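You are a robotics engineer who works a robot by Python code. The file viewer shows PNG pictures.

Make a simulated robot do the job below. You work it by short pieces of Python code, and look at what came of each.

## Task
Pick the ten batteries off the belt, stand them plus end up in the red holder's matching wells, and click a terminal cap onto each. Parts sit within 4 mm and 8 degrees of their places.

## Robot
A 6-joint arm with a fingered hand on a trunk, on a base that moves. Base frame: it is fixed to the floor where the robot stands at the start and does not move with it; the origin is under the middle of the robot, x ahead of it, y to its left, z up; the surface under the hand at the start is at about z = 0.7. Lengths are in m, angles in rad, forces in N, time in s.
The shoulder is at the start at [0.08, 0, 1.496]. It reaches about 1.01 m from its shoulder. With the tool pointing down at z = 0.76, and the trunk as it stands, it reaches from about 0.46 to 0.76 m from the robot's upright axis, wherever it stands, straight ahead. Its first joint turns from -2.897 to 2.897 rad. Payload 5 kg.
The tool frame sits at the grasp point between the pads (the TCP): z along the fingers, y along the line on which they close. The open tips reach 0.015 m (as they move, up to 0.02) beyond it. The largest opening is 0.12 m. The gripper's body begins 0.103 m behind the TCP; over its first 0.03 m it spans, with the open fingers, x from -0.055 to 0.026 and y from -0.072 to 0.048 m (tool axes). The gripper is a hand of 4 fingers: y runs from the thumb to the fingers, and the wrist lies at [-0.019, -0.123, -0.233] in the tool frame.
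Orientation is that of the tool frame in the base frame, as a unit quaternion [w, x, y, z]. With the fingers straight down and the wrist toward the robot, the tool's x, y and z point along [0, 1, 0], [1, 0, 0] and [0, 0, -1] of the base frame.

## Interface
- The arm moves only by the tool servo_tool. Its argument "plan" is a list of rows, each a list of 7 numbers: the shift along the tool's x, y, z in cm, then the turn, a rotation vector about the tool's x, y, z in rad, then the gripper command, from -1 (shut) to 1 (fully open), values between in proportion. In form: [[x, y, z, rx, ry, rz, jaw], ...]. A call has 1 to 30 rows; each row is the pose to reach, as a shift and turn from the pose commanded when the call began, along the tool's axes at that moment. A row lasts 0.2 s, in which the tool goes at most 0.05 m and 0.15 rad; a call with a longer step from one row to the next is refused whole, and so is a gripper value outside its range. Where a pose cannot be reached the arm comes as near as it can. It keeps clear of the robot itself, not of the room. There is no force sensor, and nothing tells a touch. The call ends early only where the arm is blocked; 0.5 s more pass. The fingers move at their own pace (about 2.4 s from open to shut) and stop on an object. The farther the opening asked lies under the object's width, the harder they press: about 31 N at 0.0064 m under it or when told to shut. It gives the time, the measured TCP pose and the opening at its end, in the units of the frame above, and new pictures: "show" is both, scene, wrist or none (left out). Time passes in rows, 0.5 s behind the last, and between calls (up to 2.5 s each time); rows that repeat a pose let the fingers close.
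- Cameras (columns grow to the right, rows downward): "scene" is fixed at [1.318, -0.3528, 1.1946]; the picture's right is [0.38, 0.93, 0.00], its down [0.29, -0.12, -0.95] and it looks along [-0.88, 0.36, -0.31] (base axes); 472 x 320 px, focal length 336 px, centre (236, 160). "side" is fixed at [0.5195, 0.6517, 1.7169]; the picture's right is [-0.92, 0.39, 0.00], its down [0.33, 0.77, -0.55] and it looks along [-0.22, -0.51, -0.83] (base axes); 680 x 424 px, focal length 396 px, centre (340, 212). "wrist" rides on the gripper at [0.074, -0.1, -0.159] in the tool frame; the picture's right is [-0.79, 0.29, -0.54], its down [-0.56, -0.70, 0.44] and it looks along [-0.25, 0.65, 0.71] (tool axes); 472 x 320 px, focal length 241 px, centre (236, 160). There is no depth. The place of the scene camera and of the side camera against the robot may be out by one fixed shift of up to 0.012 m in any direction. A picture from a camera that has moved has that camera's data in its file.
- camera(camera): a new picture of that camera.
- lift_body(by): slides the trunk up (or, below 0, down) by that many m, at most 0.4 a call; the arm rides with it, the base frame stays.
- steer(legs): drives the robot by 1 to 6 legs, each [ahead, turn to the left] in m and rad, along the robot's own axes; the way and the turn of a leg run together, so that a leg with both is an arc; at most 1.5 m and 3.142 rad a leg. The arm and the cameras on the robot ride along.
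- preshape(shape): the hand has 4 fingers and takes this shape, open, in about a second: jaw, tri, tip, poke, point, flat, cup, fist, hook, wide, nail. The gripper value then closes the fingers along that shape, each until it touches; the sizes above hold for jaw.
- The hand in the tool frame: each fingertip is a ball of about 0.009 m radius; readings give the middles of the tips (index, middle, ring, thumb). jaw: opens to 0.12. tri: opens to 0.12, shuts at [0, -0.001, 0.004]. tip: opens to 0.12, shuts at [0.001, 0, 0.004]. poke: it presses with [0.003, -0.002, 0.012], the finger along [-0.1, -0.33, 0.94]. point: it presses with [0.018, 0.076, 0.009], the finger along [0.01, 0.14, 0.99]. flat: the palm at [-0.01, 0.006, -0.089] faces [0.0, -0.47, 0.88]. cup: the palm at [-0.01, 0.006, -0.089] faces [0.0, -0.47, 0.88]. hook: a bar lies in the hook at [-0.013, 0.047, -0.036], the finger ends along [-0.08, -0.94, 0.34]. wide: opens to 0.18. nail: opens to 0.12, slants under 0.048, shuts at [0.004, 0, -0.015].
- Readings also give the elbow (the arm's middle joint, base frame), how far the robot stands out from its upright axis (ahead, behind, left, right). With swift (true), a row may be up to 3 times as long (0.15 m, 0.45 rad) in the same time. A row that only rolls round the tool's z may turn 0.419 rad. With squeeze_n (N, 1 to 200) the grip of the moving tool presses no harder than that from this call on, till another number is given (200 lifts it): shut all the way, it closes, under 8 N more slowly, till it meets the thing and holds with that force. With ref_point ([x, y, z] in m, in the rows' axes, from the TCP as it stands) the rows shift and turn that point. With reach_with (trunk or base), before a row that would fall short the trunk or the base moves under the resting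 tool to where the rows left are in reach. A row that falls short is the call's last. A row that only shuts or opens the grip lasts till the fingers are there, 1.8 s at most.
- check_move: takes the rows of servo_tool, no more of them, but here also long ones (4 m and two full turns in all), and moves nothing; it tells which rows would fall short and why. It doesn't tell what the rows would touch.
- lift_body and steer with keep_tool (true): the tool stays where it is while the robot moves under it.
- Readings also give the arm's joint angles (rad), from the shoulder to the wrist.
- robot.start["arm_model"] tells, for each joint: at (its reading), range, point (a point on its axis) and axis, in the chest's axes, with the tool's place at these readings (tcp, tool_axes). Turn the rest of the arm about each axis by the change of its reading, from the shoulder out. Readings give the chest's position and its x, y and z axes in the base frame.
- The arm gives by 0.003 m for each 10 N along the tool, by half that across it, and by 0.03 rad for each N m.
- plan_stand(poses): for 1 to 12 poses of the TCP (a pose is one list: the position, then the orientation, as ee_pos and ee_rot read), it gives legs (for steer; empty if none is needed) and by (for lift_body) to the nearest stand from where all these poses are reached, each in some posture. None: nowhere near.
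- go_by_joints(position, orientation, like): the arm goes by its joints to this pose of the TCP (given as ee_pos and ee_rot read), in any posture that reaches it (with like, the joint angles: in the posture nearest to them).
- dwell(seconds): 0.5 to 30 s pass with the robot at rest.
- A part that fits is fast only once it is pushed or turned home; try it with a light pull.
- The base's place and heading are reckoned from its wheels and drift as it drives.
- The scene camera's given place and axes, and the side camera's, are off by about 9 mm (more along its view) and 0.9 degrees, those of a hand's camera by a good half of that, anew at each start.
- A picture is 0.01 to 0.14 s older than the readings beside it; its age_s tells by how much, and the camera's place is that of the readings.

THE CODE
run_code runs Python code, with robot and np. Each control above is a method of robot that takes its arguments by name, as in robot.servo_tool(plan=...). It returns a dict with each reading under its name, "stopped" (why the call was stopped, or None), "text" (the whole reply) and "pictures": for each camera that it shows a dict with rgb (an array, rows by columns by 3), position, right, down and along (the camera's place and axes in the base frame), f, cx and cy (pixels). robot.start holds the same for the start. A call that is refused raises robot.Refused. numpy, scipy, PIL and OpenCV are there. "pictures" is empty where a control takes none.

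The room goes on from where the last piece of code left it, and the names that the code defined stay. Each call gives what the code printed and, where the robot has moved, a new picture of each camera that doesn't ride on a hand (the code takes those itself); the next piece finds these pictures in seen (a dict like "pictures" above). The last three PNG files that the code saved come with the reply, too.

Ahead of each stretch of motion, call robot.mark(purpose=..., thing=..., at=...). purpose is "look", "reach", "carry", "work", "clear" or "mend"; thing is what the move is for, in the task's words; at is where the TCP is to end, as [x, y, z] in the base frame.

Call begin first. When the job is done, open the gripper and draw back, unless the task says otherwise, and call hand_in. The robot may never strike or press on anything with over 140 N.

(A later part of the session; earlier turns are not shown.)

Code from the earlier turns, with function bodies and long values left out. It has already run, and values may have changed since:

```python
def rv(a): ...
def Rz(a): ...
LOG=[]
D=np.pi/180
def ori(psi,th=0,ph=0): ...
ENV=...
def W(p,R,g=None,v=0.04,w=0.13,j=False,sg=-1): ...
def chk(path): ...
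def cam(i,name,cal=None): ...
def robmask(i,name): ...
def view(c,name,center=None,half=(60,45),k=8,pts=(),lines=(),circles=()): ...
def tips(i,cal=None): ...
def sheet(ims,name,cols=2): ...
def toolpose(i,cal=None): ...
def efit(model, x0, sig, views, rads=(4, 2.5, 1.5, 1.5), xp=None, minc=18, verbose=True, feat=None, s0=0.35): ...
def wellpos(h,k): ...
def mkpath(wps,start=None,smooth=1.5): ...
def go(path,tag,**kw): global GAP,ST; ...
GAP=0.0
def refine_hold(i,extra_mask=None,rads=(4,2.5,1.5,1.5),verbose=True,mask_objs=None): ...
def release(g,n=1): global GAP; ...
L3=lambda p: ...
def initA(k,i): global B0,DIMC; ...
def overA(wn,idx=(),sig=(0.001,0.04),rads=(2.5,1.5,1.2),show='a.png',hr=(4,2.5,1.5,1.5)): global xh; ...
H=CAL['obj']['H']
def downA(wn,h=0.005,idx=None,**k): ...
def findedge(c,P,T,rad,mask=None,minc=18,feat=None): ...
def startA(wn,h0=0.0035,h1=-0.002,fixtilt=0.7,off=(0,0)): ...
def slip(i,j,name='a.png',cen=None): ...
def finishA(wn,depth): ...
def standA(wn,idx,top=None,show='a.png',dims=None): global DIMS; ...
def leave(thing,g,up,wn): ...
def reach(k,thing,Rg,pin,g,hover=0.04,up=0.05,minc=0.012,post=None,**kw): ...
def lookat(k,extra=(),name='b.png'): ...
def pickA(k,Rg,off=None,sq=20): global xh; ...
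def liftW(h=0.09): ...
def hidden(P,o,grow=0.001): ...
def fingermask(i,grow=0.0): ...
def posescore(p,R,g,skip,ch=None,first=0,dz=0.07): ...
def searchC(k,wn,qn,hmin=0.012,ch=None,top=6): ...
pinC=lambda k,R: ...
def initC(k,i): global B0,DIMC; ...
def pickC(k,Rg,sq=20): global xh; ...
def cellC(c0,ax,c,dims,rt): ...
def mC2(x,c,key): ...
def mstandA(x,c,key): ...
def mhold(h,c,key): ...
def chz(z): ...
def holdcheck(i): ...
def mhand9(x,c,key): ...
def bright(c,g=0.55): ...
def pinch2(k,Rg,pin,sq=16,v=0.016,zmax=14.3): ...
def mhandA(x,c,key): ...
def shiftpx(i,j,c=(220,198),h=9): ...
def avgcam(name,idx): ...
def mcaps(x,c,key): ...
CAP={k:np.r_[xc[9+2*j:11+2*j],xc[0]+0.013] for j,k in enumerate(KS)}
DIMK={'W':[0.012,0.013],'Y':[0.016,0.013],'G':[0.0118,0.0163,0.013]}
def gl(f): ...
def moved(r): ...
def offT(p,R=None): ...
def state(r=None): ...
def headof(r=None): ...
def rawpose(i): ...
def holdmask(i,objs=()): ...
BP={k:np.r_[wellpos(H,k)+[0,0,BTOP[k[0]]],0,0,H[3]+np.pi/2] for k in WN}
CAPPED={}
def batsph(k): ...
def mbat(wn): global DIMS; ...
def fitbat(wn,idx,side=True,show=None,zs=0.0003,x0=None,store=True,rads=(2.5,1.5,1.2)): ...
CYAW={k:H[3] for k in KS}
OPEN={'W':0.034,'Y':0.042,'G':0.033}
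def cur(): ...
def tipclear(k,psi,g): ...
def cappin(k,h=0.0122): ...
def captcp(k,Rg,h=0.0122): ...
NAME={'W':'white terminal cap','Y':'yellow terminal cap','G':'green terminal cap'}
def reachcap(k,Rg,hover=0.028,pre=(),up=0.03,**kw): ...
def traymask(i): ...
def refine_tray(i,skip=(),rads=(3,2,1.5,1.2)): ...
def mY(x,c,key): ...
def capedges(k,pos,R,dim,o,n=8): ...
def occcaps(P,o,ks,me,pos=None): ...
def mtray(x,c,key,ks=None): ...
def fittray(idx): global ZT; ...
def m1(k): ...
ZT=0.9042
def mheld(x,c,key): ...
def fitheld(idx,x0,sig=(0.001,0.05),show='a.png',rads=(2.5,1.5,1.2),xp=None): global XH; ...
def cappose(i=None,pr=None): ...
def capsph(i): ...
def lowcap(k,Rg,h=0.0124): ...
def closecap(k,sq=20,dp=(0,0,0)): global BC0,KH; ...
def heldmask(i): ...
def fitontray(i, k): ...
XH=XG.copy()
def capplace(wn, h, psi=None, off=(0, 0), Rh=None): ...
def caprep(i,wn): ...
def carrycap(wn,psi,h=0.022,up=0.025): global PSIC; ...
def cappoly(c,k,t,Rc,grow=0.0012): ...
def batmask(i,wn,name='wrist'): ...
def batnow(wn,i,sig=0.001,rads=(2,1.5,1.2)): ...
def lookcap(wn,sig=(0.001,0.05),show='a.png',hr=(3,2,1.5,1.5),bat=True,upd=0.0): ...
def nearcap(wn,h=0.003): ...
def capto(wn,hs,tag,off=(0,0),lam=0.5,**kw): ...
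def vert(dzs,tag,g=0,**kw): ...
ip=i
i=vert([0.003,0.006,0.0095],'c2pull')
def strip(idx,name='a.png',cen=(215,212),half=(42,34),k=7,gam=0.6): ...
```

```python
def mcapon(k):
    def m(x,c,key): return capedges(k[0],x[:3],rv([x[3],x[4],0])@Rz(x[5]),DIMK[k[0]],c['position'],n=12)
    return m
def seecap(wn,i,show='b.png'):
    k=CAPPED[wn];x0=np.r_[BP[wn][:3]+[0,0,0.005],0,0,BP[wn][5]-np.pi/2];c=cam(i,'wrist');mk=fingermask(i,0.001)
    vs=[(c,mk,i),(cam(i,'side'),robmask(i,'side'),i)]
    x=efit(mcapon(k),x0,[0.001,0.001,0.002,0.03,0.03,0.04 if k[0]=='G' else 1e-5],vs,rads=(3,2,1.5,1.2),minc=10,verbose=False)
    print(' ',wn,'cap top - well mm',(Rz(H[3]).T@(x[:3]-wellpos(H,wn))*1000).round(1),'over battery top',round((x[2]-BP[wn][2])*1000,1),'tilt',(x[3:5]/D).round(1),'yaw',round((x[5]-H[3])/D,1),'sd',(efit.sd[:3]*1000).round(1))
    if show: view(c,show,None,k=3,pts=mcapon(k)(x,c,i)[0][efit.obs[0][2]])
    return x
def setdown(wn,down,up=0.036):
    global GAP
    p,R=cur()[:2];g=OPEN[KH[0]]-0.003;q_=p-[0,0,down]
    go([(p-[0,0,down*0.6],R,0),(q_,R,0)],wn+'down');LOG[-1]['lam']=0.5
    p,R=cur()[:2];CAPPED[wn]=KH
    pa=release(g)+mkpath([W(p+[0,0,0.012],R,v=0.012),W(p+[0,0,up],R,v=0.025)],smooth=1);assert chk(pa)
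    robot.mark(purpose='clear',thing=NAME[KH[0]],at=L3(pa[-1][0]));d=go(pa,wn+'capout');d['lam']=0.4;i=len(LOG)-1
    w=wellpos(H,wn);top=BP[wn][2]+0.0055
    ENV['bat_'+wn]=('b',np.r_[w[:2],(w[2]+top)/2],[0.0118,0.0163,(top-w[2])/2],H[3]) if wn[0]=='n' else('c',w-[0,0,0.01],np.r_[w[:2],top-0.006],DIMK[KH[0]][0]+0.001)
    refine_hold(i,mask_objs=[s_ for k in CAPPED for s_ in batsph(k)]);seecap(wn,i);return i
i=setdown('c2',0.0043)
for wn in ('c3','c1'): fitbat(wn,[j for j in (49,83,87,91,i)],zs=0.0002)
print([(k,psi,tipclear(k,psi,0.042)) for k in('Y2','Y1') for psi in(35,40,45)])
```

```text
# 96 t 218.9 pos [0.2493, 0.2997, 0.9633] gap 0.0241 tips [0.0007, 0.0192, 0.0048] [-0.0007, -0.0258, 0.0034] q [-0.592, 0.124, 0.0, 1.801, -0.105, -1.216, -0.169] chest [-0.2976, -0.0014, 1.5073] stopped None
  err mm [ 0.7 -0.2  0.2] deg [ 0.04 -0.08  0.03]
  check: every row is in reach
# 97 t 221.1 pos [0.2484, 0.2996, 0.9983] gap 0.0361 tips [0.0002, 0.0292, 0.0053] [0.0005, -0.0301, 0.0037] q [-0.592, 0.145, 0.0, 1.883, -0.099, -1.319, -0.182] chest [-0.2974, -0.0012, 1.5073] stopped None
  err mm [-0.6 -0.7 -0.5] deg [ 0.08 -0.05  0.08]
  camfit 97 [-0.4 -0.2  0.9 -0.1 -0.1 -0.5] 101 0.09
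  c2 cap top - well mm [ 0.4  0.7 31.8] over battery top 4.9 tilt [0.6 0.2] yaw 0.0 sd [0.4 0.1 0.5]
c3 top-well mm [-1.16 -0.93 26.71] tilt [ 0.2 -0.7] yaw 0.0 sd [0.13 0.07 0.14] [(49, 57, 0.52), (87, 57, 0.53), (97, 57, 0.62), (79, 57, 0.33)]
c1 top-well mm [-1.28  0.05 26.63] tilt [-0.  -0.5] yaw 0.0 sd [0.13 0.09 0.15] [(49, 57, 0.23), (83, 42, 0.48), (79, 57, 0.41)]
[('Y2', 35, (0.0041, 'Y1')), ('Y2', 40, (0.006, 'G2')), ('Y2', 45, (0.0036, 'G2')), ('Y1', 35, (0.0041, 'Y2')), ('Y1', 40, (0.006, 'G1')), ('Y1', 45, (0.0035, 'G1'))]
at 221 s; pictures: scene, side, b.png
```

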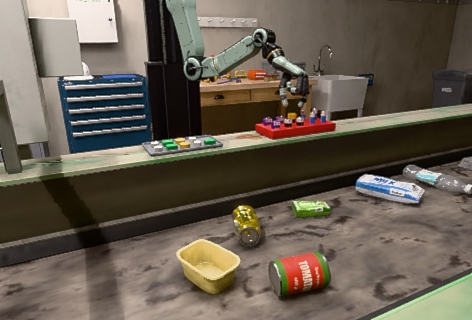

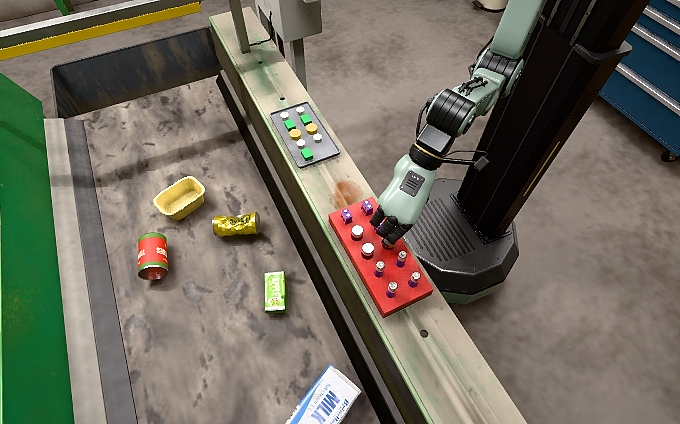

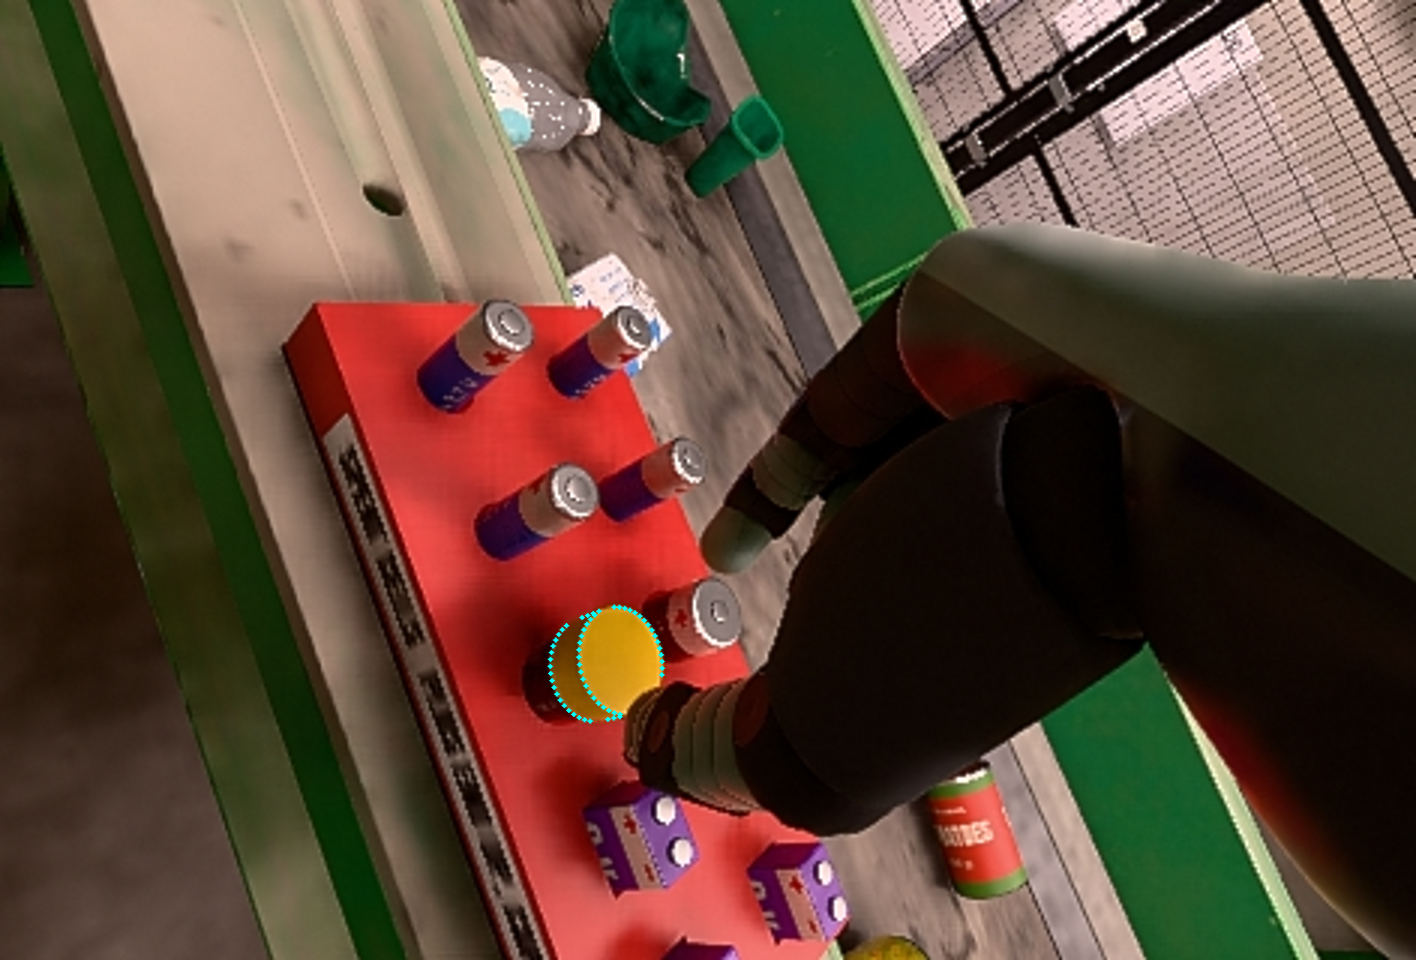

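```python
def getcap(k,psi,sq=20,th=-10,ph=-2.7,pre=None):
    Rg=ori(psi,th,ph);pb=reachcap(k,Rg,pre=pre or [])
    if pb is not None: return None
    i=len(LOG)-1;refine_tray(i)
    x=efit(m1(k),np.r_[CAP[k],CYAW[k],DIMK[k[0]]],[0.001,0.001,1e-5,0.03]+[1e-5]*len(DIMK[k[0]]),[(cam(i,'wrist'),traymask(i),i)],rads=(2,1.5,1.2),minc=10,verbose=False);dd=x[:3]-CAP[k];print('  cap moved',(dd*1000).round(2),round((x[3]-CYAW[k])/D,1))
    if np.abs(dd).max()>0.002: print('CHECK');return None
    CAP[k]=x[:3]
    i=lowcap(k,Rg,h=0.0118);t=tips(i);z=np.mean([a[2] for a in t])-ZT;e=(t[0]+t[1])/2-CAP[k];ac=np.array([-np.sin(psi*D),np.cos(psi*D),0]);ea=e@ac
    dp=np.zeros(3)
    if z>0.0137: dp[2]=-(z-0.0128)
    if abs(ea)>0.0016: dp-=ac*ea*0.5
    i=closecap(k,sq=sq,dp=dp);print('  tips over floor',[round(float(a[2]-ZT)*1000,1) for a in tips(i)])
    global XH
    XG=fitontray(i,k);print('  on tray',(XG[:3]*1000).round(2),(XG[3:]/D).round(1));XH=XG.copy();LOG[i]['XH']=XH.copy();return i
i=getcap('Y2',39.5)
```

```text
tip room (0.0062, 'G2')
rows 14 q end [ 0.49  0.14  1.74  0.57 -1.44 -1.18] lim margin [2.3  1.26 0.6  2.29 0.5  1.82] min|q6| 1.32 max dq [0.1  0.01 0.05 0.08 0.03 0.09]
  close: {('hand', 'ledge'): (0.034, 13), ('hand', 'tray'): (0.016, 13), ('hand', 'bat_c3'): (0.034, 0), ('hand', 'bat_c2'): (0.027, 0)}
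  check: every row is in reach
# 98 t 224.3 pos [0.2801, -0.1301, 0.949] gap 0.0379 tips [0.0002, 0.0292, 0.0053] [0.0004, -0.0314, 0.004] q [0.489, 0.141, 0.0, 1.738, 0.571, -1.449, -1.18] chest [-0.2975, -0.0013, 1.5073] stopped None
  err mm [0.2 1.2 1.9] deg [-0.02  0.13  0.16]
  camfit 98 [ 0.4 -1.3  0.4 -0.4  0.3 -0.5] 338 0.17
  cap moved [-0.   -0.14  0.  ] 0.0
  check: every row is in reach
# 99 t 225.4 pos [0.2807, -0.1328, 0.9212] gap 0.0381 tips [0.0002, 0.0292, 0.0053] [0.0004, -0.0314, 0.004] q [0.49, 0.133, 0.0, 1.665, 0.576, -1.379, -1.227] chest [-0.2976, -0.0015, 1.5083] stopped None
  err mm [ 0.2 -0.4  2.6] deg [-0.19  0.09  0.13]
  camfit 99 [-0.7 -1.3  0.9 -0.4  0.1  0.2] 273 0.16
  tips about cap (along, across, over floor) [[30.0, -1.2, 14.1], [-30.6, -0.9, 12.8]]
# 100 t 226.7 pos [0.2799, -0.1325, 0.9198] gap 0.0233 tips [0.0009, 0.018, 0.0055] [-0.001, -0.0243, 0.0032] q [0.489, 0.131, 0.0, 1.665, 0.574, -1.379, -1.227] chest [-0.2974, -0.0016, 1.5082] stopped None
  err mm [-0.6 -0.1  0. ] deg [-0.2   0.08  0.12]
  camfit 100 [-0.1 -1.3  0.9 -0.4  0.5 -0.3] 233 0.18
  prior [ 1.09 -0.14  3.06]
  held [ 1.64 -2.05  3.37] [-0.4 -0.4 -0. ] sd [0.22 0.37 0.59] [0.7 0.5 0. ] n 39 0.12 tips in cap [[16.9, 11.0, -1.2], [-16.4, -15.2, -0.3]]
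  tips over floor [12.4, 13.2]
  on tray [ 1.83 -2.42  2.81] [-0.3 -0.2 -0. ]
at 227 s; pictures: scene, side, a.png
```

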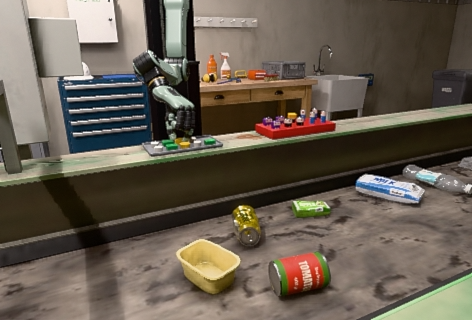

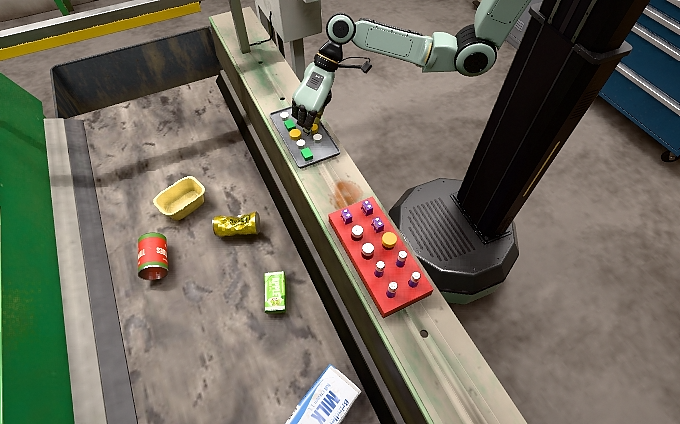

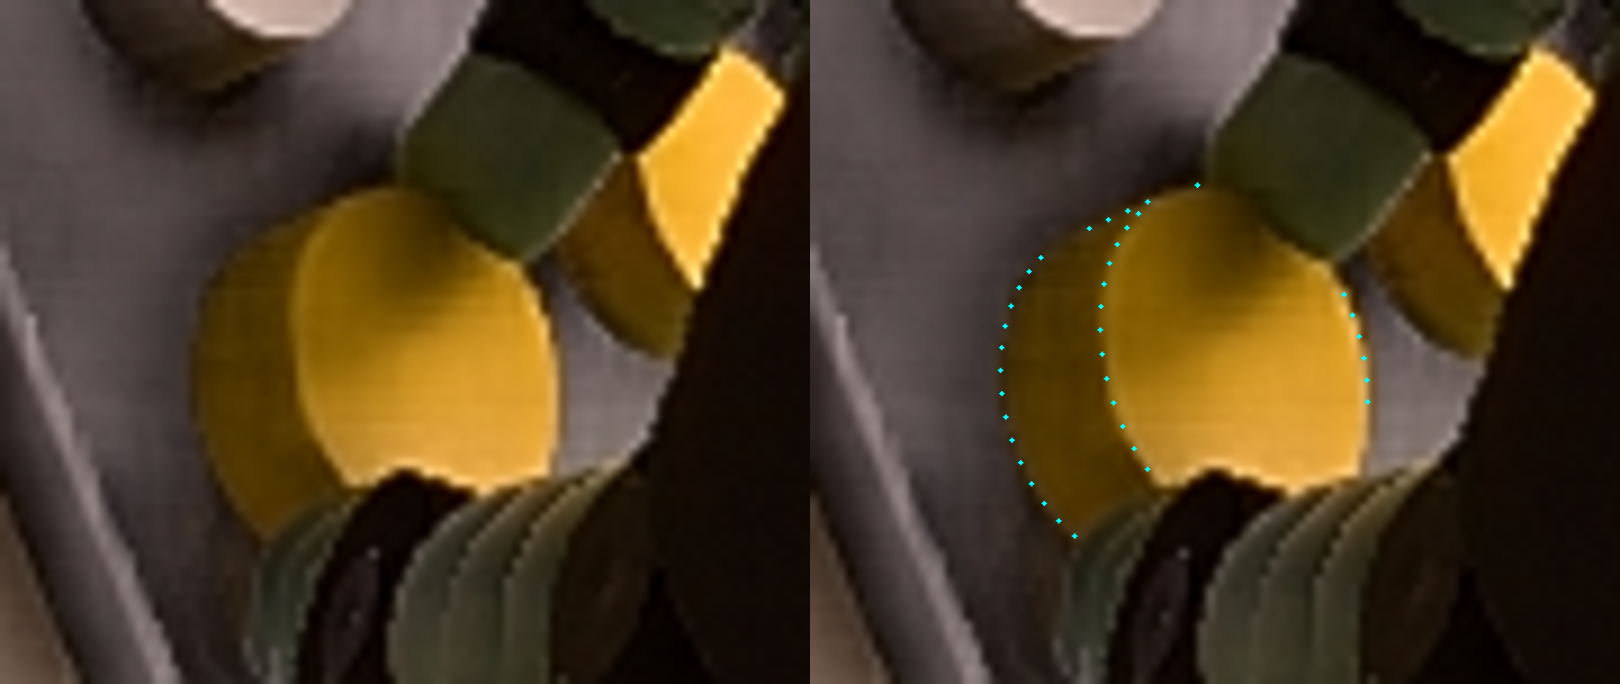

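```python
BIAS={'c':0.0005,'a':0.0,'n':0.0}
def bring(wn,psi,h=0.003):
    i=carrycap(wn,psi);e=lookcap(wn,show=None,upd=0.4)
    if np.abs(XH[:3]-LOG[i-1]['XH'][:3]).max()>0.0025 or np.abs(XH[3:]).max()>0.15: print('CHECK');lookcap(wn);return
    BP[wn][:3]+=Rz(H[3])[:,0]*BIAS[wn[0]]
    nearcap(wn,h);return lookcap(wn,sig=(0.0004,0.02))
e=bring('c3',40)
```

```text
rows 17 q end [-0.51  0.26  1.72 -0.01 -1.27 -0.25] lim margin [2.36 1.28 0.69 2.29 0.5  1.78] min|q6| 1.27 max dq [0.09 0.02 0.05 0.06 0.05 0.09]
  close: {('hand', 'bat_a2'): (0.033, 16), ('hand', 'bat_c3'): (0.013, 16), ('hand', 'bat_c2'): (0.03, 16)}
  check: every row is in reach
# 101 t 230.5 pos [0.3051, 0.3002, 0.9956] gap 0.0229 tips [0.0009, 0.018, 0.0055] [-0.0011, -0.025, 0.004] q [-0.508, 0.255, 0.0, 1.721, -0.017, -1.265, -0.243] chest [-0.2976, -0.002, 1.5075] stopped None
  err mm [1.4 0.7 0.3] deg [-0.   -0.36 -0.15]
  camfit 101 [ 0.2 -0.3 -0.4  0.8  0.7  0.5] 43 0.09
  held [ 2.12 -3.    2.67] [ 1.5 -0.6  0. ] sd [0.22 0.38 0.62] [0.8 0.5 0. ] n 39 0.13 tips in cap [[18.0, 11.1, -2.2], [-15.7, -15.8, -1.1]]
  battery now - before mm [ 0.05 -0.71  0.  ] yaw 0.0 sd [0.17 0.1 ] n 44 0.47
  rim-top mm [ 0.16  0.61 21.84] tilt [-0.8 -1.8] yaw 
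rows 4 q end [-0.52  0.26  1.67 -0.04 -1.24 -0.24] lim margin [2.34 1.41 0.85 2.82 0.74 2.76] min|q6| 1.24 max dq [0.01 0.   0.02 0.01 0.01 0.  ]
  close: {('hand', 'holder'): (0.033, 3), ('hand', 'bat_a2'): (0.026, 3), ('hand', 'bat_c1'): (0.025, 3), ('hand', 'bat_c2'): (0.022, 3)}
  check: every row is in reach
# 102 t 231.6 pos [0.3059, 0.2991, 0.9753] gap 0.0229 tips [0.0009, 0.018, 0.0055] [-0.0011, -0.025, 0.004] q [-0.518, 0.26, 0.0, 1.662, -0.04, -1.239, -0.241] chest [-0.2977, -0.0021, 1.5075] stopped None
  err mm [ 0.8  0.2 -1.1] deg [ 0.02  0.08 -0.13]
  camfit 102 [ 0.1 -0.1 -0.4  0.2  0.2 -0.1] 41 0.09
  held [ 2.11 -2.97  2.68] [ 1.4 -0.7 -0. ] sd [0.13 0.21 0.31] [0.6 0.5 0. ] n 39 0.15 tips in cap [[17.9, 11.1, -2.2], [-15.7, -15.8, -1.1]]
  battery now - before mm [ 0.14 -0.34  0.01] yaw 0.0 sd [0.17 0.13] n 17 0.14
  rim-top mm [ 0.64 -0.    1.97] tilt [-0.   0.1] yaw
at 232 s; pictures: scene, side, a.png
```

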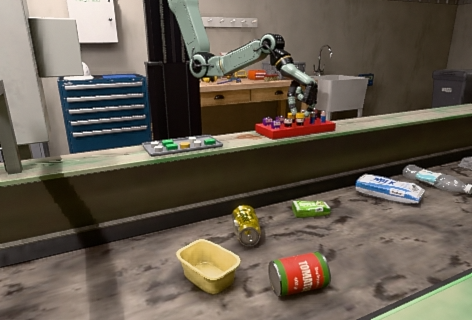

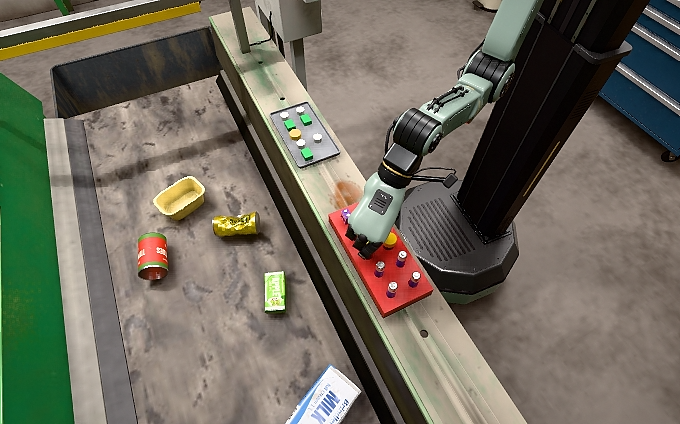

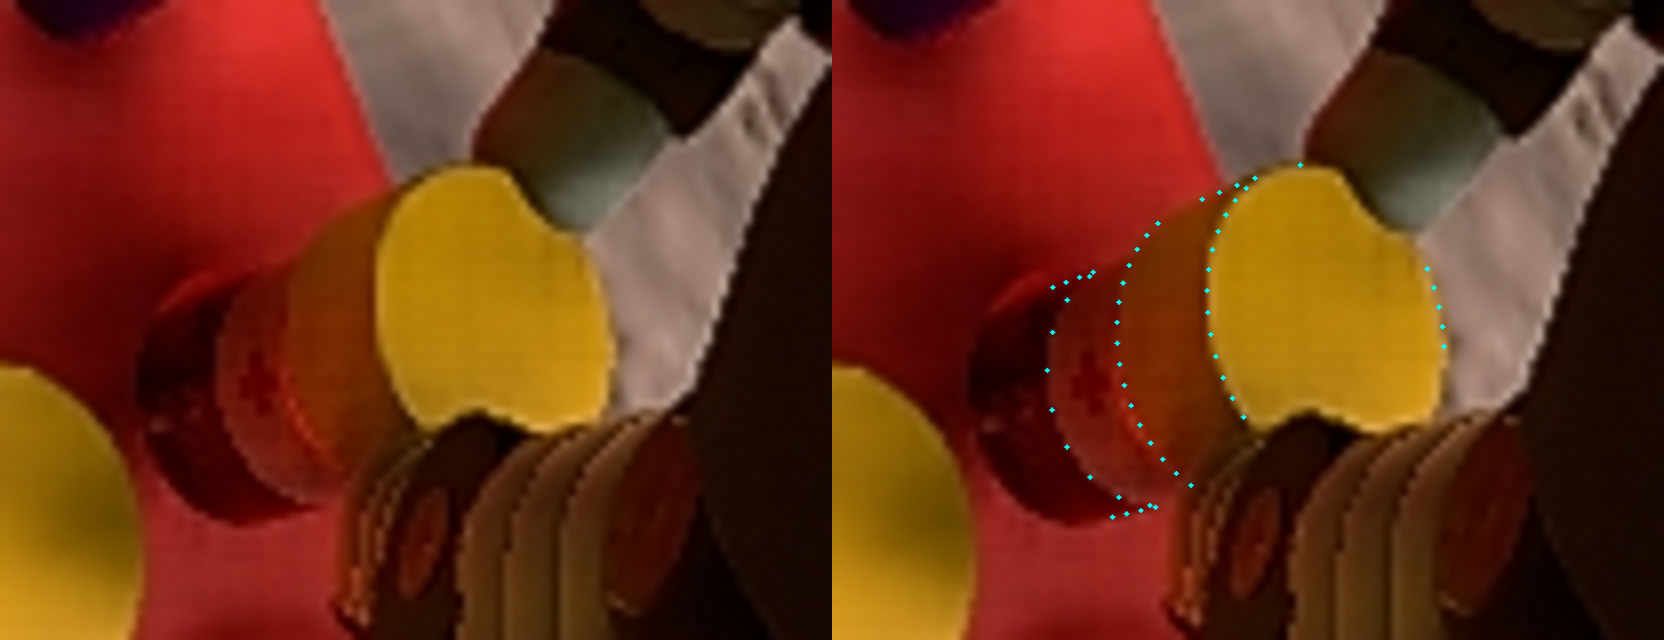

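```python
def seat(wn,off=(0,0),hs=-0.0088,over=0.0057,pull=0.0095):
    X0=XH.copy();robot.mark(purpose='work',thing=NAME[KH[0]],at=L3(capplace(wn,hs,PSIC)[0]))
    i0=capto(wn,[0.001,-0.0015,-0.005],'capon',off=off);e=lookcap(wn,sig=(0.001,0.05),bat=False,show='b.png');dz=(toolpose(i0)[0]-LOG[i0]['tgt'][0])[2]
    print('  shift in hand',((XH-X0)[:3]*1000).round(1),((XH-X0)[3:]/D).round(1),'hand over aim',round(dz*1000,1))
    if e[2]>-0.0028 or np.abs((XH-X0)[3:]).max()>0.085: print('NOT ON');return
    h=hs-over;ip=capto(wn,[-0.008,(h-0.008)/2,h+0.001,h,h],'press',off=off,lam=0);e=lookcap(wn,sig=(0.002,0.06),bat=False,show=None);dz=(toolpose(ip)[0]-LOG[ip]['tgt'][0])[2];print('  hand over aim',round(dz*1000,1));hp=e[2]
    if abs(e[2]-hs)>0.002 or dz<0.002: print('CHECK');strip([i0,ip]);return
    i=vert([0.003,0.006,pull],wn+'pull');e=lookcap(wn,sig=(0.002,0.06),bat=False,show=None);strip([i0,ip,i]);seat.lift=e[2]-hp;print('  lifted mm',round(seat.lift*1000,1));return i
i=seat('c3',off=(0.0001,-0.0002))
```

```text
# 103 t 232.6 pos [0.3058, 0.2987, 0.9671] gap 0.0229 tips [0.0009, 0.018, 0.0055] [-0.0011, -0.025, 0.004] q [-0.517, 0.255, 0.0, 1.648, -0.04, -1.218, -0.241] chest [-0.2977, -0.002, 1.5075] stopped None
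  err mm [ 0.4  0.3 -1.3] deg [ 0.04 -0.02 -0.03]
  camfit 103 [-0.1 -0.2 -0.1 -0.1  0.1 -0.5] 41 0.07
  held [ 2.16 -2.78  2.85] [ 2.7 -0.3  0. ] sd [0.23 0.42 0.64] [0.7 0.5 0. ] n 37 0.09 tips in cap [[17.8, 10.9, -2.2], [-15.9, -15.9, -0.6]]
  rim-top mm [ 0.59  0.38 -5.93] tilt [ 0.3 -1.3] yaw 
  shift in hand [0.1 0.2 0.2] [1.3 0.4 0. ] hand over aim -0.8
# 104 t 233.6 pos [0.306, 0.2997, 0.9643] gap 0.023 tips [0.0009, 0.018, 0.0055] [-0.0011, -0.025, 0.004] q [-0.517, 0.251, 0.0, 1.635, -0.04, -1.203, -0.241] chest [-0.2981, -0.0027, 1.5079] stopped None
  err mm [0.4 0.2 4.3] deg [ 0.05 -0.07  0.  ]
  camfit 104 [-0.4 -0.   0.4  0.2  0.   0.2] 40 0.07
  held [ 1.84 -2.79  2.01] [2.  0.1 0. ] sd [0.26 0.44 0.73] [0.7 0.5 0. ] n 39 0.08 tips in cap [[17.8, 11.0, -2.8], [-15.9, -15.8, -1.8]]
  rim-top mm [ 0.17 -0.04 -9.44] tilt [ 0.7 -0.6] yaw 
  hand over aim 4.2
# 105 t 234.6 pos [0.3053, 0.2992, 0.9675] gap 0.0229 tips [0.0009, 0.018, 0.0055] [-0.0007, -0.025, 0.0044] q [-0.518, 0.255, 0.0, 1.649, -0.04, -1.218, -0.241] chest [-0.2977, -0.0012, 1.5085] stopped None
  err mm [ 0.1  0.2 -4.6] deg [-0.03  0.01  0.03]
  camfit 105 [-0.2 -0.3  0.2  0.4  0.2  0.5] 41 0.08
  held [ 2.34 -3.19  2.49] [ 2.3 -0.1  0. ] sd [0.26 0.45 0.75] [0.7 0.5 0. ] n 38 0.09 tips in cap [[18.3, 10.9, -2.3], [-15.5, -15.6, -1.6]]
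  rim-top mm [-0.57  0.15 -5.54] tilt [ 0.5 -0.8] yaw 
  lifted mm 3.9
at 235 s; pictures: scene, side, b.png, a.png
```

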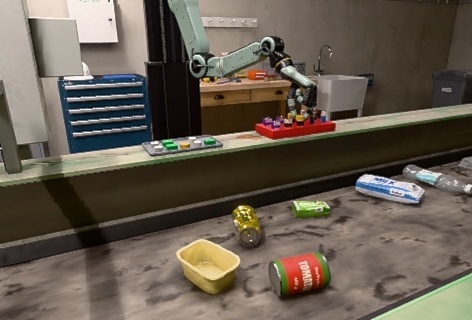

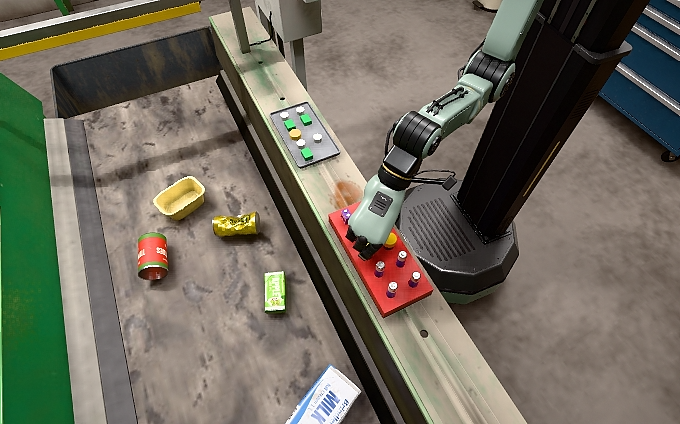

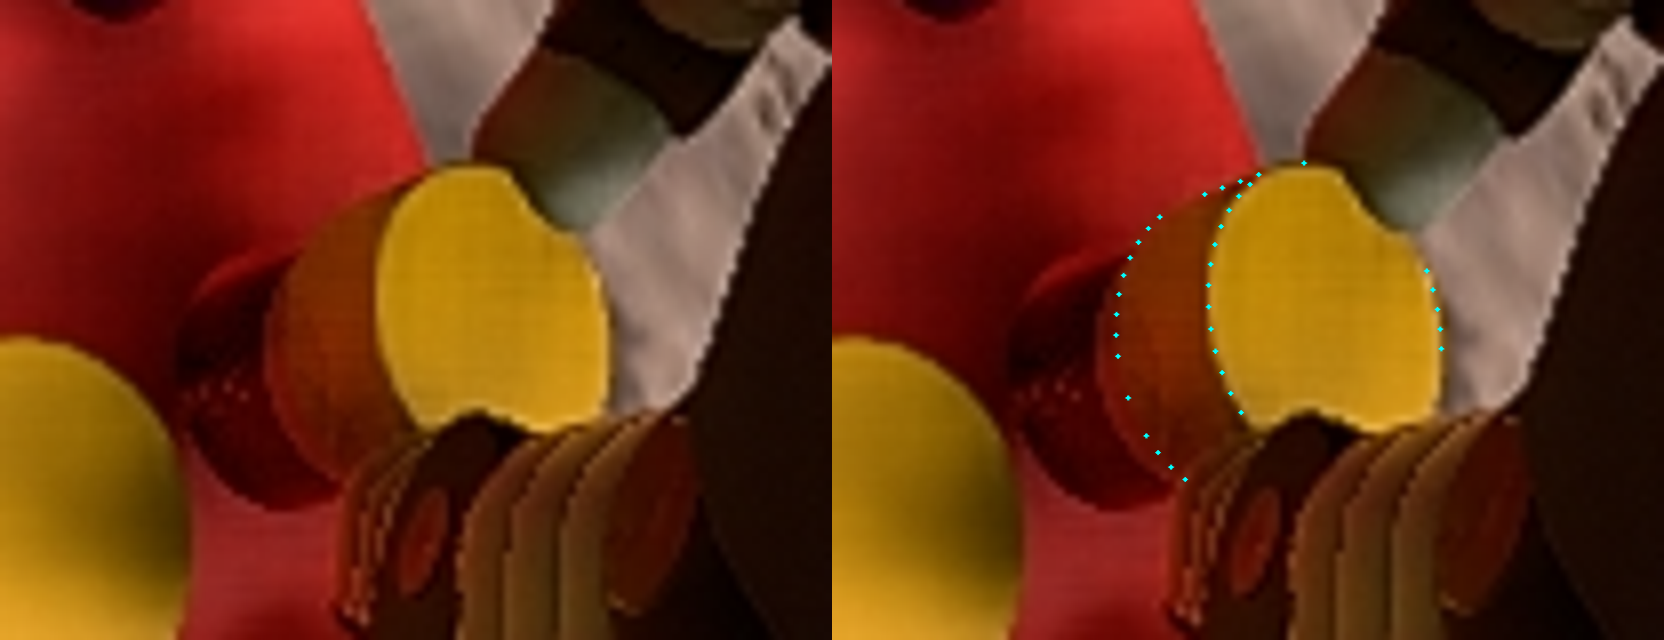

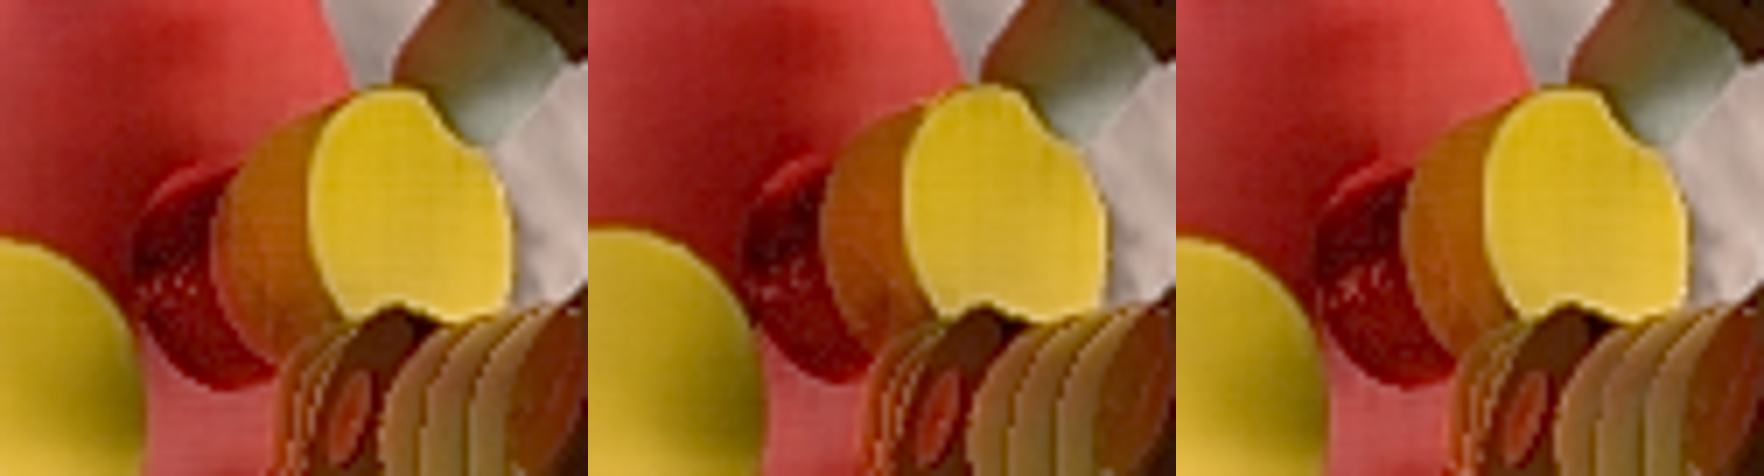

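```python
i=setdown('c3',seat.lift+0.0003)
fitbat('c1',[j for j in (49,83,101,i)],zs=0.0002)
i=getcap('Y1',39.5)
```

```text
# 106 t 235.2 pos [0.3058, 0.2991, 0.9646] gap 0.0229 tips [0.0009, 0.018, 0.0055] [-0.0007, -0.025, 0.0044] q [-0.517, 0.251, 0.0, 1.642, -0.04, -1.211, -0.241] chest [-0.2976, -0.001, 1.5086] stopped None
  err mm [0.2 0.2 1.2] deg [-0.11  0.11  0.02]
  check: every row is in reach
# 107 t 237.2 pos [0.3046, 0.2996, 1.0003] gap 0.0386 tips [0.0004, 0.029, 0.005] [0.0001, -0.0299, 0.0042] q [-0.517, 0.272, 0.0, 1.719, -0.04, -1.307, -0.244] chest [-0.2977, -0.0011, 1.5086] stopped None
  err mm [-0.4 -0.4  0.1] deg [ 0.03 -0.07 -0.04]
  camfit 107 [-0.3  0.1  0.1 -0.2 -0.3  0.2] 42 0.07
  c3 cap top - well mm [-0.6 -1.2 31.2] over battery top 4.5 tilt [0.6 0.2] yaw 0.0 sd [0.4 0.1 0.5]
c1 top-well mm [-1.36 -0.1  26.6 ] tilt [ 0.1 -0.9] yaw 0.0 sd [0.12 0.07 0.14] [(49, 57, 0.2), (83, 42, 0.35), (101, 57, 0.4), (107, 57, 0.46), (79, 57, 0.44)]
tip room (0.0062, 'G1')
rows 14 q end [ 0.44  0.24  1.59  0.55 -1.38 -1.16] lim margin [2.37 1.38 0.77 2.31 0.55 1.84] min|q6| 1.31 max dq [0.09 0.01 0.04 0.07 0.03 0.08]
  close: {('hand', 'ledge'): (0.034, 13), ('hand', 'tray'): (0.016, 13), ('hand', 'bat_c3'): (0.027, 0)}
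  check: every row is in reach
# 108 t 240.4 pos [0.3311, -0.1288, 0.949] gap 0.0398 tips [0.0004, 0.0295, 0.0047] [-0.0001, -0.031, 0.0031] q [0.435, 0.244, 0.0, 1.593, 0.553, -1.382, -1.154] chest [-0.2975, -0.0014, 1.5086] stopped None
  err mm [1.5 0.  1.4] deg [ 0.08 -0.02 -0.18]
  camfit 108 [-0.2 -0.9  1.4  0.3 -0.2  0.8] 331 0.2
  cap moved [ 0.06 -0.04  0.  ] 0.0
  check: every row is in reach
# 109 t 241.8 pos [0.3288, -0.1289, 0.9218] gap 0.0402 tips [0.0004, 0.0295, 0.0047] [0.0, -0.0298, 0.004] q [0.436, 0.237, 0.0, 1.525, 0.562, -1.323, -1.204] chest [-0.2986, -0.0009, 1.5088] stopped None
  err mm [-1.2 -0.1  2.8] deg [-0.17  0.08  0.37]
  camfit 109 [-0.4 -0.1  2.2 -0.3  0.2  0.6] 312 0.25
  tips about cap (along, across, over floor) [[29.2, 0.3, 14.5], [-30.0, -0.2, 12.6]]
# 110 t 243.3 pos [0.3289, -0.1295, 0.9205] gap 0.0243 tips [0.0009, 0.0199, 0.0055] [-0.0008, -0.0236, 0.0028] q [0.438, 0.237, 0.0, 1.524, 0.564, -1.321, -1.208] chest [-0.2982, -0.0012, 1.5087] stopped None
  err mm [-0.4 -1.   0.8] deg [-0.12 -0.03  0.24]
  camfit 110 [-0.5 -0.3  1.4  0.1  0.1  0.4] 282 0.23
  prior [0.53 0.96 3.14]
  held [ 0.19 -0.62  3.95] [-1.  -0.1  0. ] sd [0.23 0.38 0.61] [0.7 0.5 0. ] n 37 0.16 tips in cap [[16.3, 12.6, -0.5], [-18.0, -14.3, 0.0]]
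  tips over floor [12.5, 13.5]
  on tray [ 0.5  -1.2   3.08] [-0.8  0.2 -0. ]
at 243 s; pictures: scene, side, b.png, a.png
```

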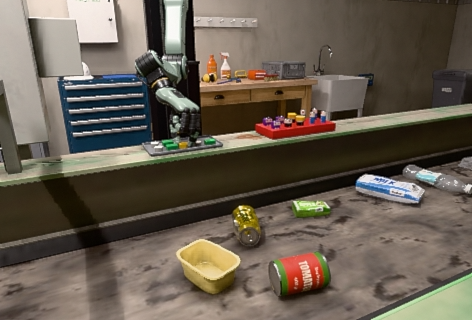

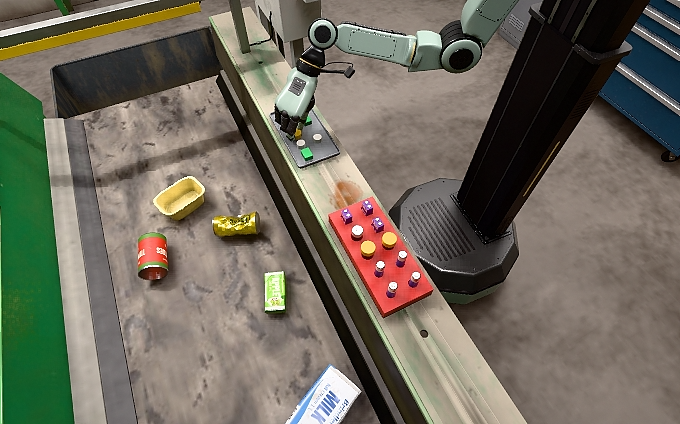

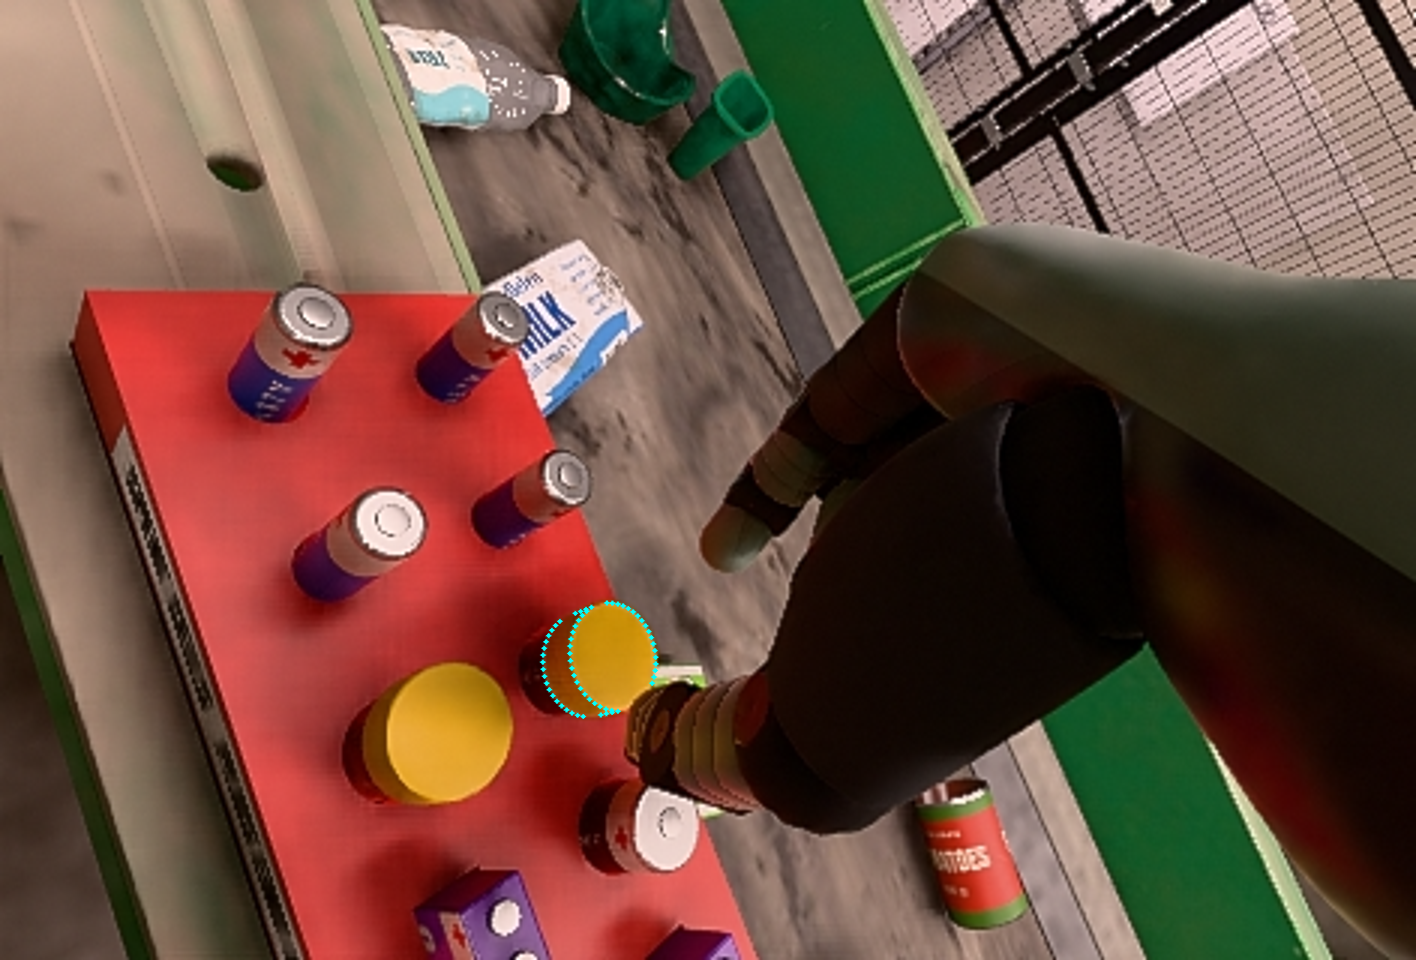

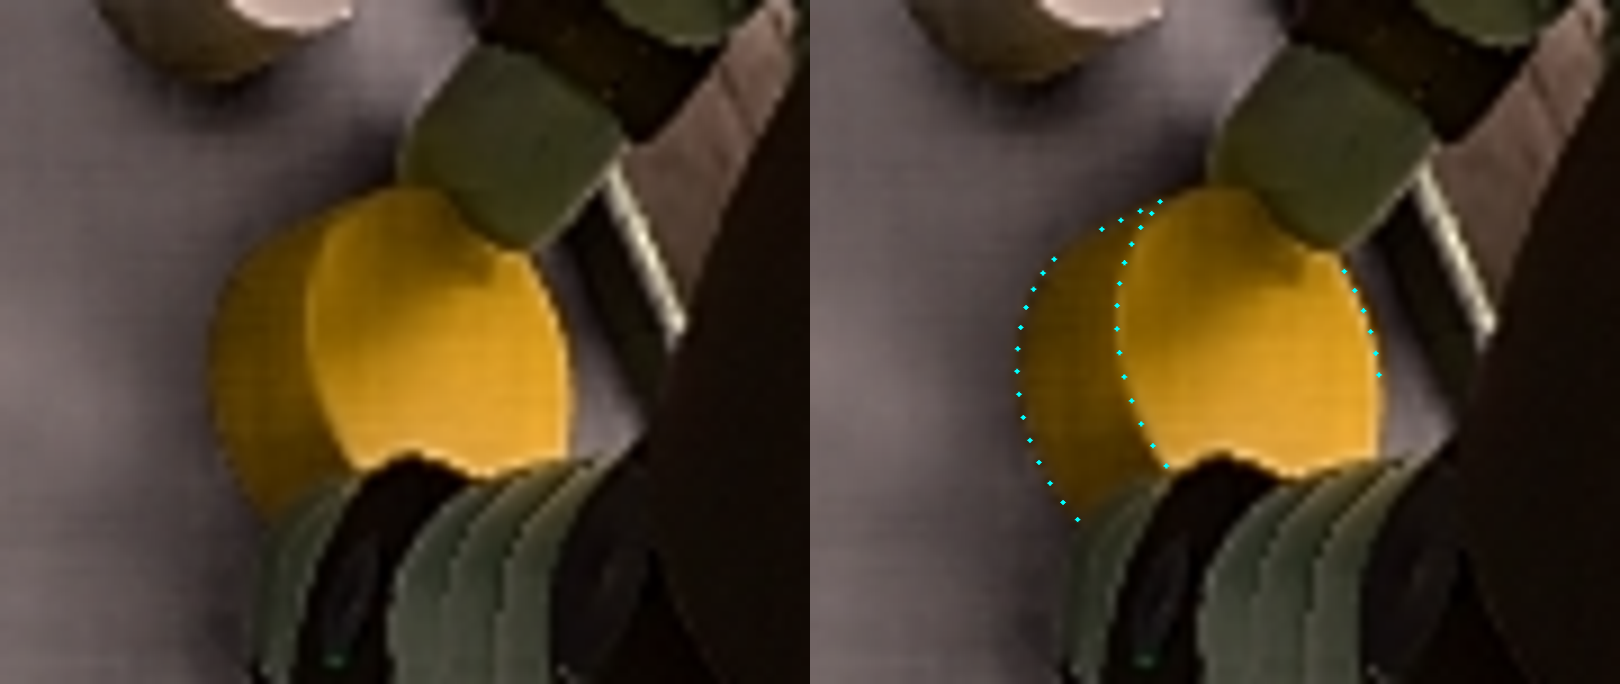

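```python
BIAS['c']=0.0006
e=bring('c1',40)
```

```text
rows 15 q end [-0.4   0.2   1.8   0.06 -1.28 -0.34] lim margin [2.43 1.35 0.71 2.3  0.55 1.8 ] min|q6| 1.28 max dq [0.1  0.01 0.06 0.06 0.04 0.09]
  close: {('hand', 'bat_c3'): (0.031, 14), ('hand', 'bat_c1'): (0.012, 14)}
  check: every row is in reach
# 111 t 246.6 pos [0.3056, 0.2469, 0.9944] gap 0.0244 tips [0.0004, 0.0211, 0.0052] [-0.0002, -0.0238, 0.0033] q [-0.403, 0.194, 0.0, 1.799, 0.061, -1.279, -0.342] chest [-0.2976, -0.0014, 1.5069] stopped None
  err mm [-0.2 -1.4 -1.1] deg [-0.17 -0.   -0.12]
  camfit 111 [ 0.1 -0.  -0.4  0.5 -0.1  0.4] 49 0.07
  held [ 0.71 -0.99  3.63] [ 1.4  1.1 -0. ] sd [0.22 0.39 0.61] [0.7 0.5 0. ] n 39 0.1 tips in cap [[18.2, 12.7, -0.5], [-17.8, -14.2, -0.5]]
  battery now - before mm [0.5  0.16 0.01] yaw 0.0 sd [0.16 0.1 ] n 40 0.37
  rim-top mm [-1.11 -0.58 19.94] tilt [ 0.9 -2. ] yaw 
rows 4 q end [-0.42  0.19  1.76  0.02 -1.23 -0.34] lim margin [2.44 1.34 0.77 2.81 0.74 2.66] min|q6| 1.23 max dq [0.01 0.   0.02 0.03 0.02 0.  ]
  close: {('hand', 'holder'): (0.034, 3), ('hand', 'bat_n1'): (0.027, 3), ('hand', 'bat_c3'): (0.022, 3), ('hand', 'bat_n3'): (0.026, 3)}
  check: every row is in reach
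# 112 t 247.7 pos [0.3056, 0.2503, 0.9764] gap 0.0243 tips [0.0004, 0.0211, 0.0052] [-0.0002, -0.0238, 0.0033] q [-0.424, 0.185, 0.0, 1.758, 0.017, -1.222, -0.34] chest [-0.2977, -0.0013, 1.5069] stopped None
  err mm [-0.2  1.4 -0.3] deg [ 0.17 -0.17  0.09]
  camfit 112 [ 0.1  0.3  0.3 -0.4  0.5  0.2] 46 0.07
  held [ 0.69 -1.07  3.58] [1.2 1.2 0. ] sd [0.13 0.23 0.31] [0.6 0.4 0. ] n 38 0.11 tips in cap [[18.2, 12.7, -0.4], [-17.8, -14.2, -0.7]]
  battery now - before mm [-0.18  0.35  0.01] yaw 0.0 sd [0.18 0.14] n 17 0.2
  rim-top mm [0.19 0.81 2.49] tilt [-0.   0.1] yaw
at 248 s; pictures: scene, side, a.png
```

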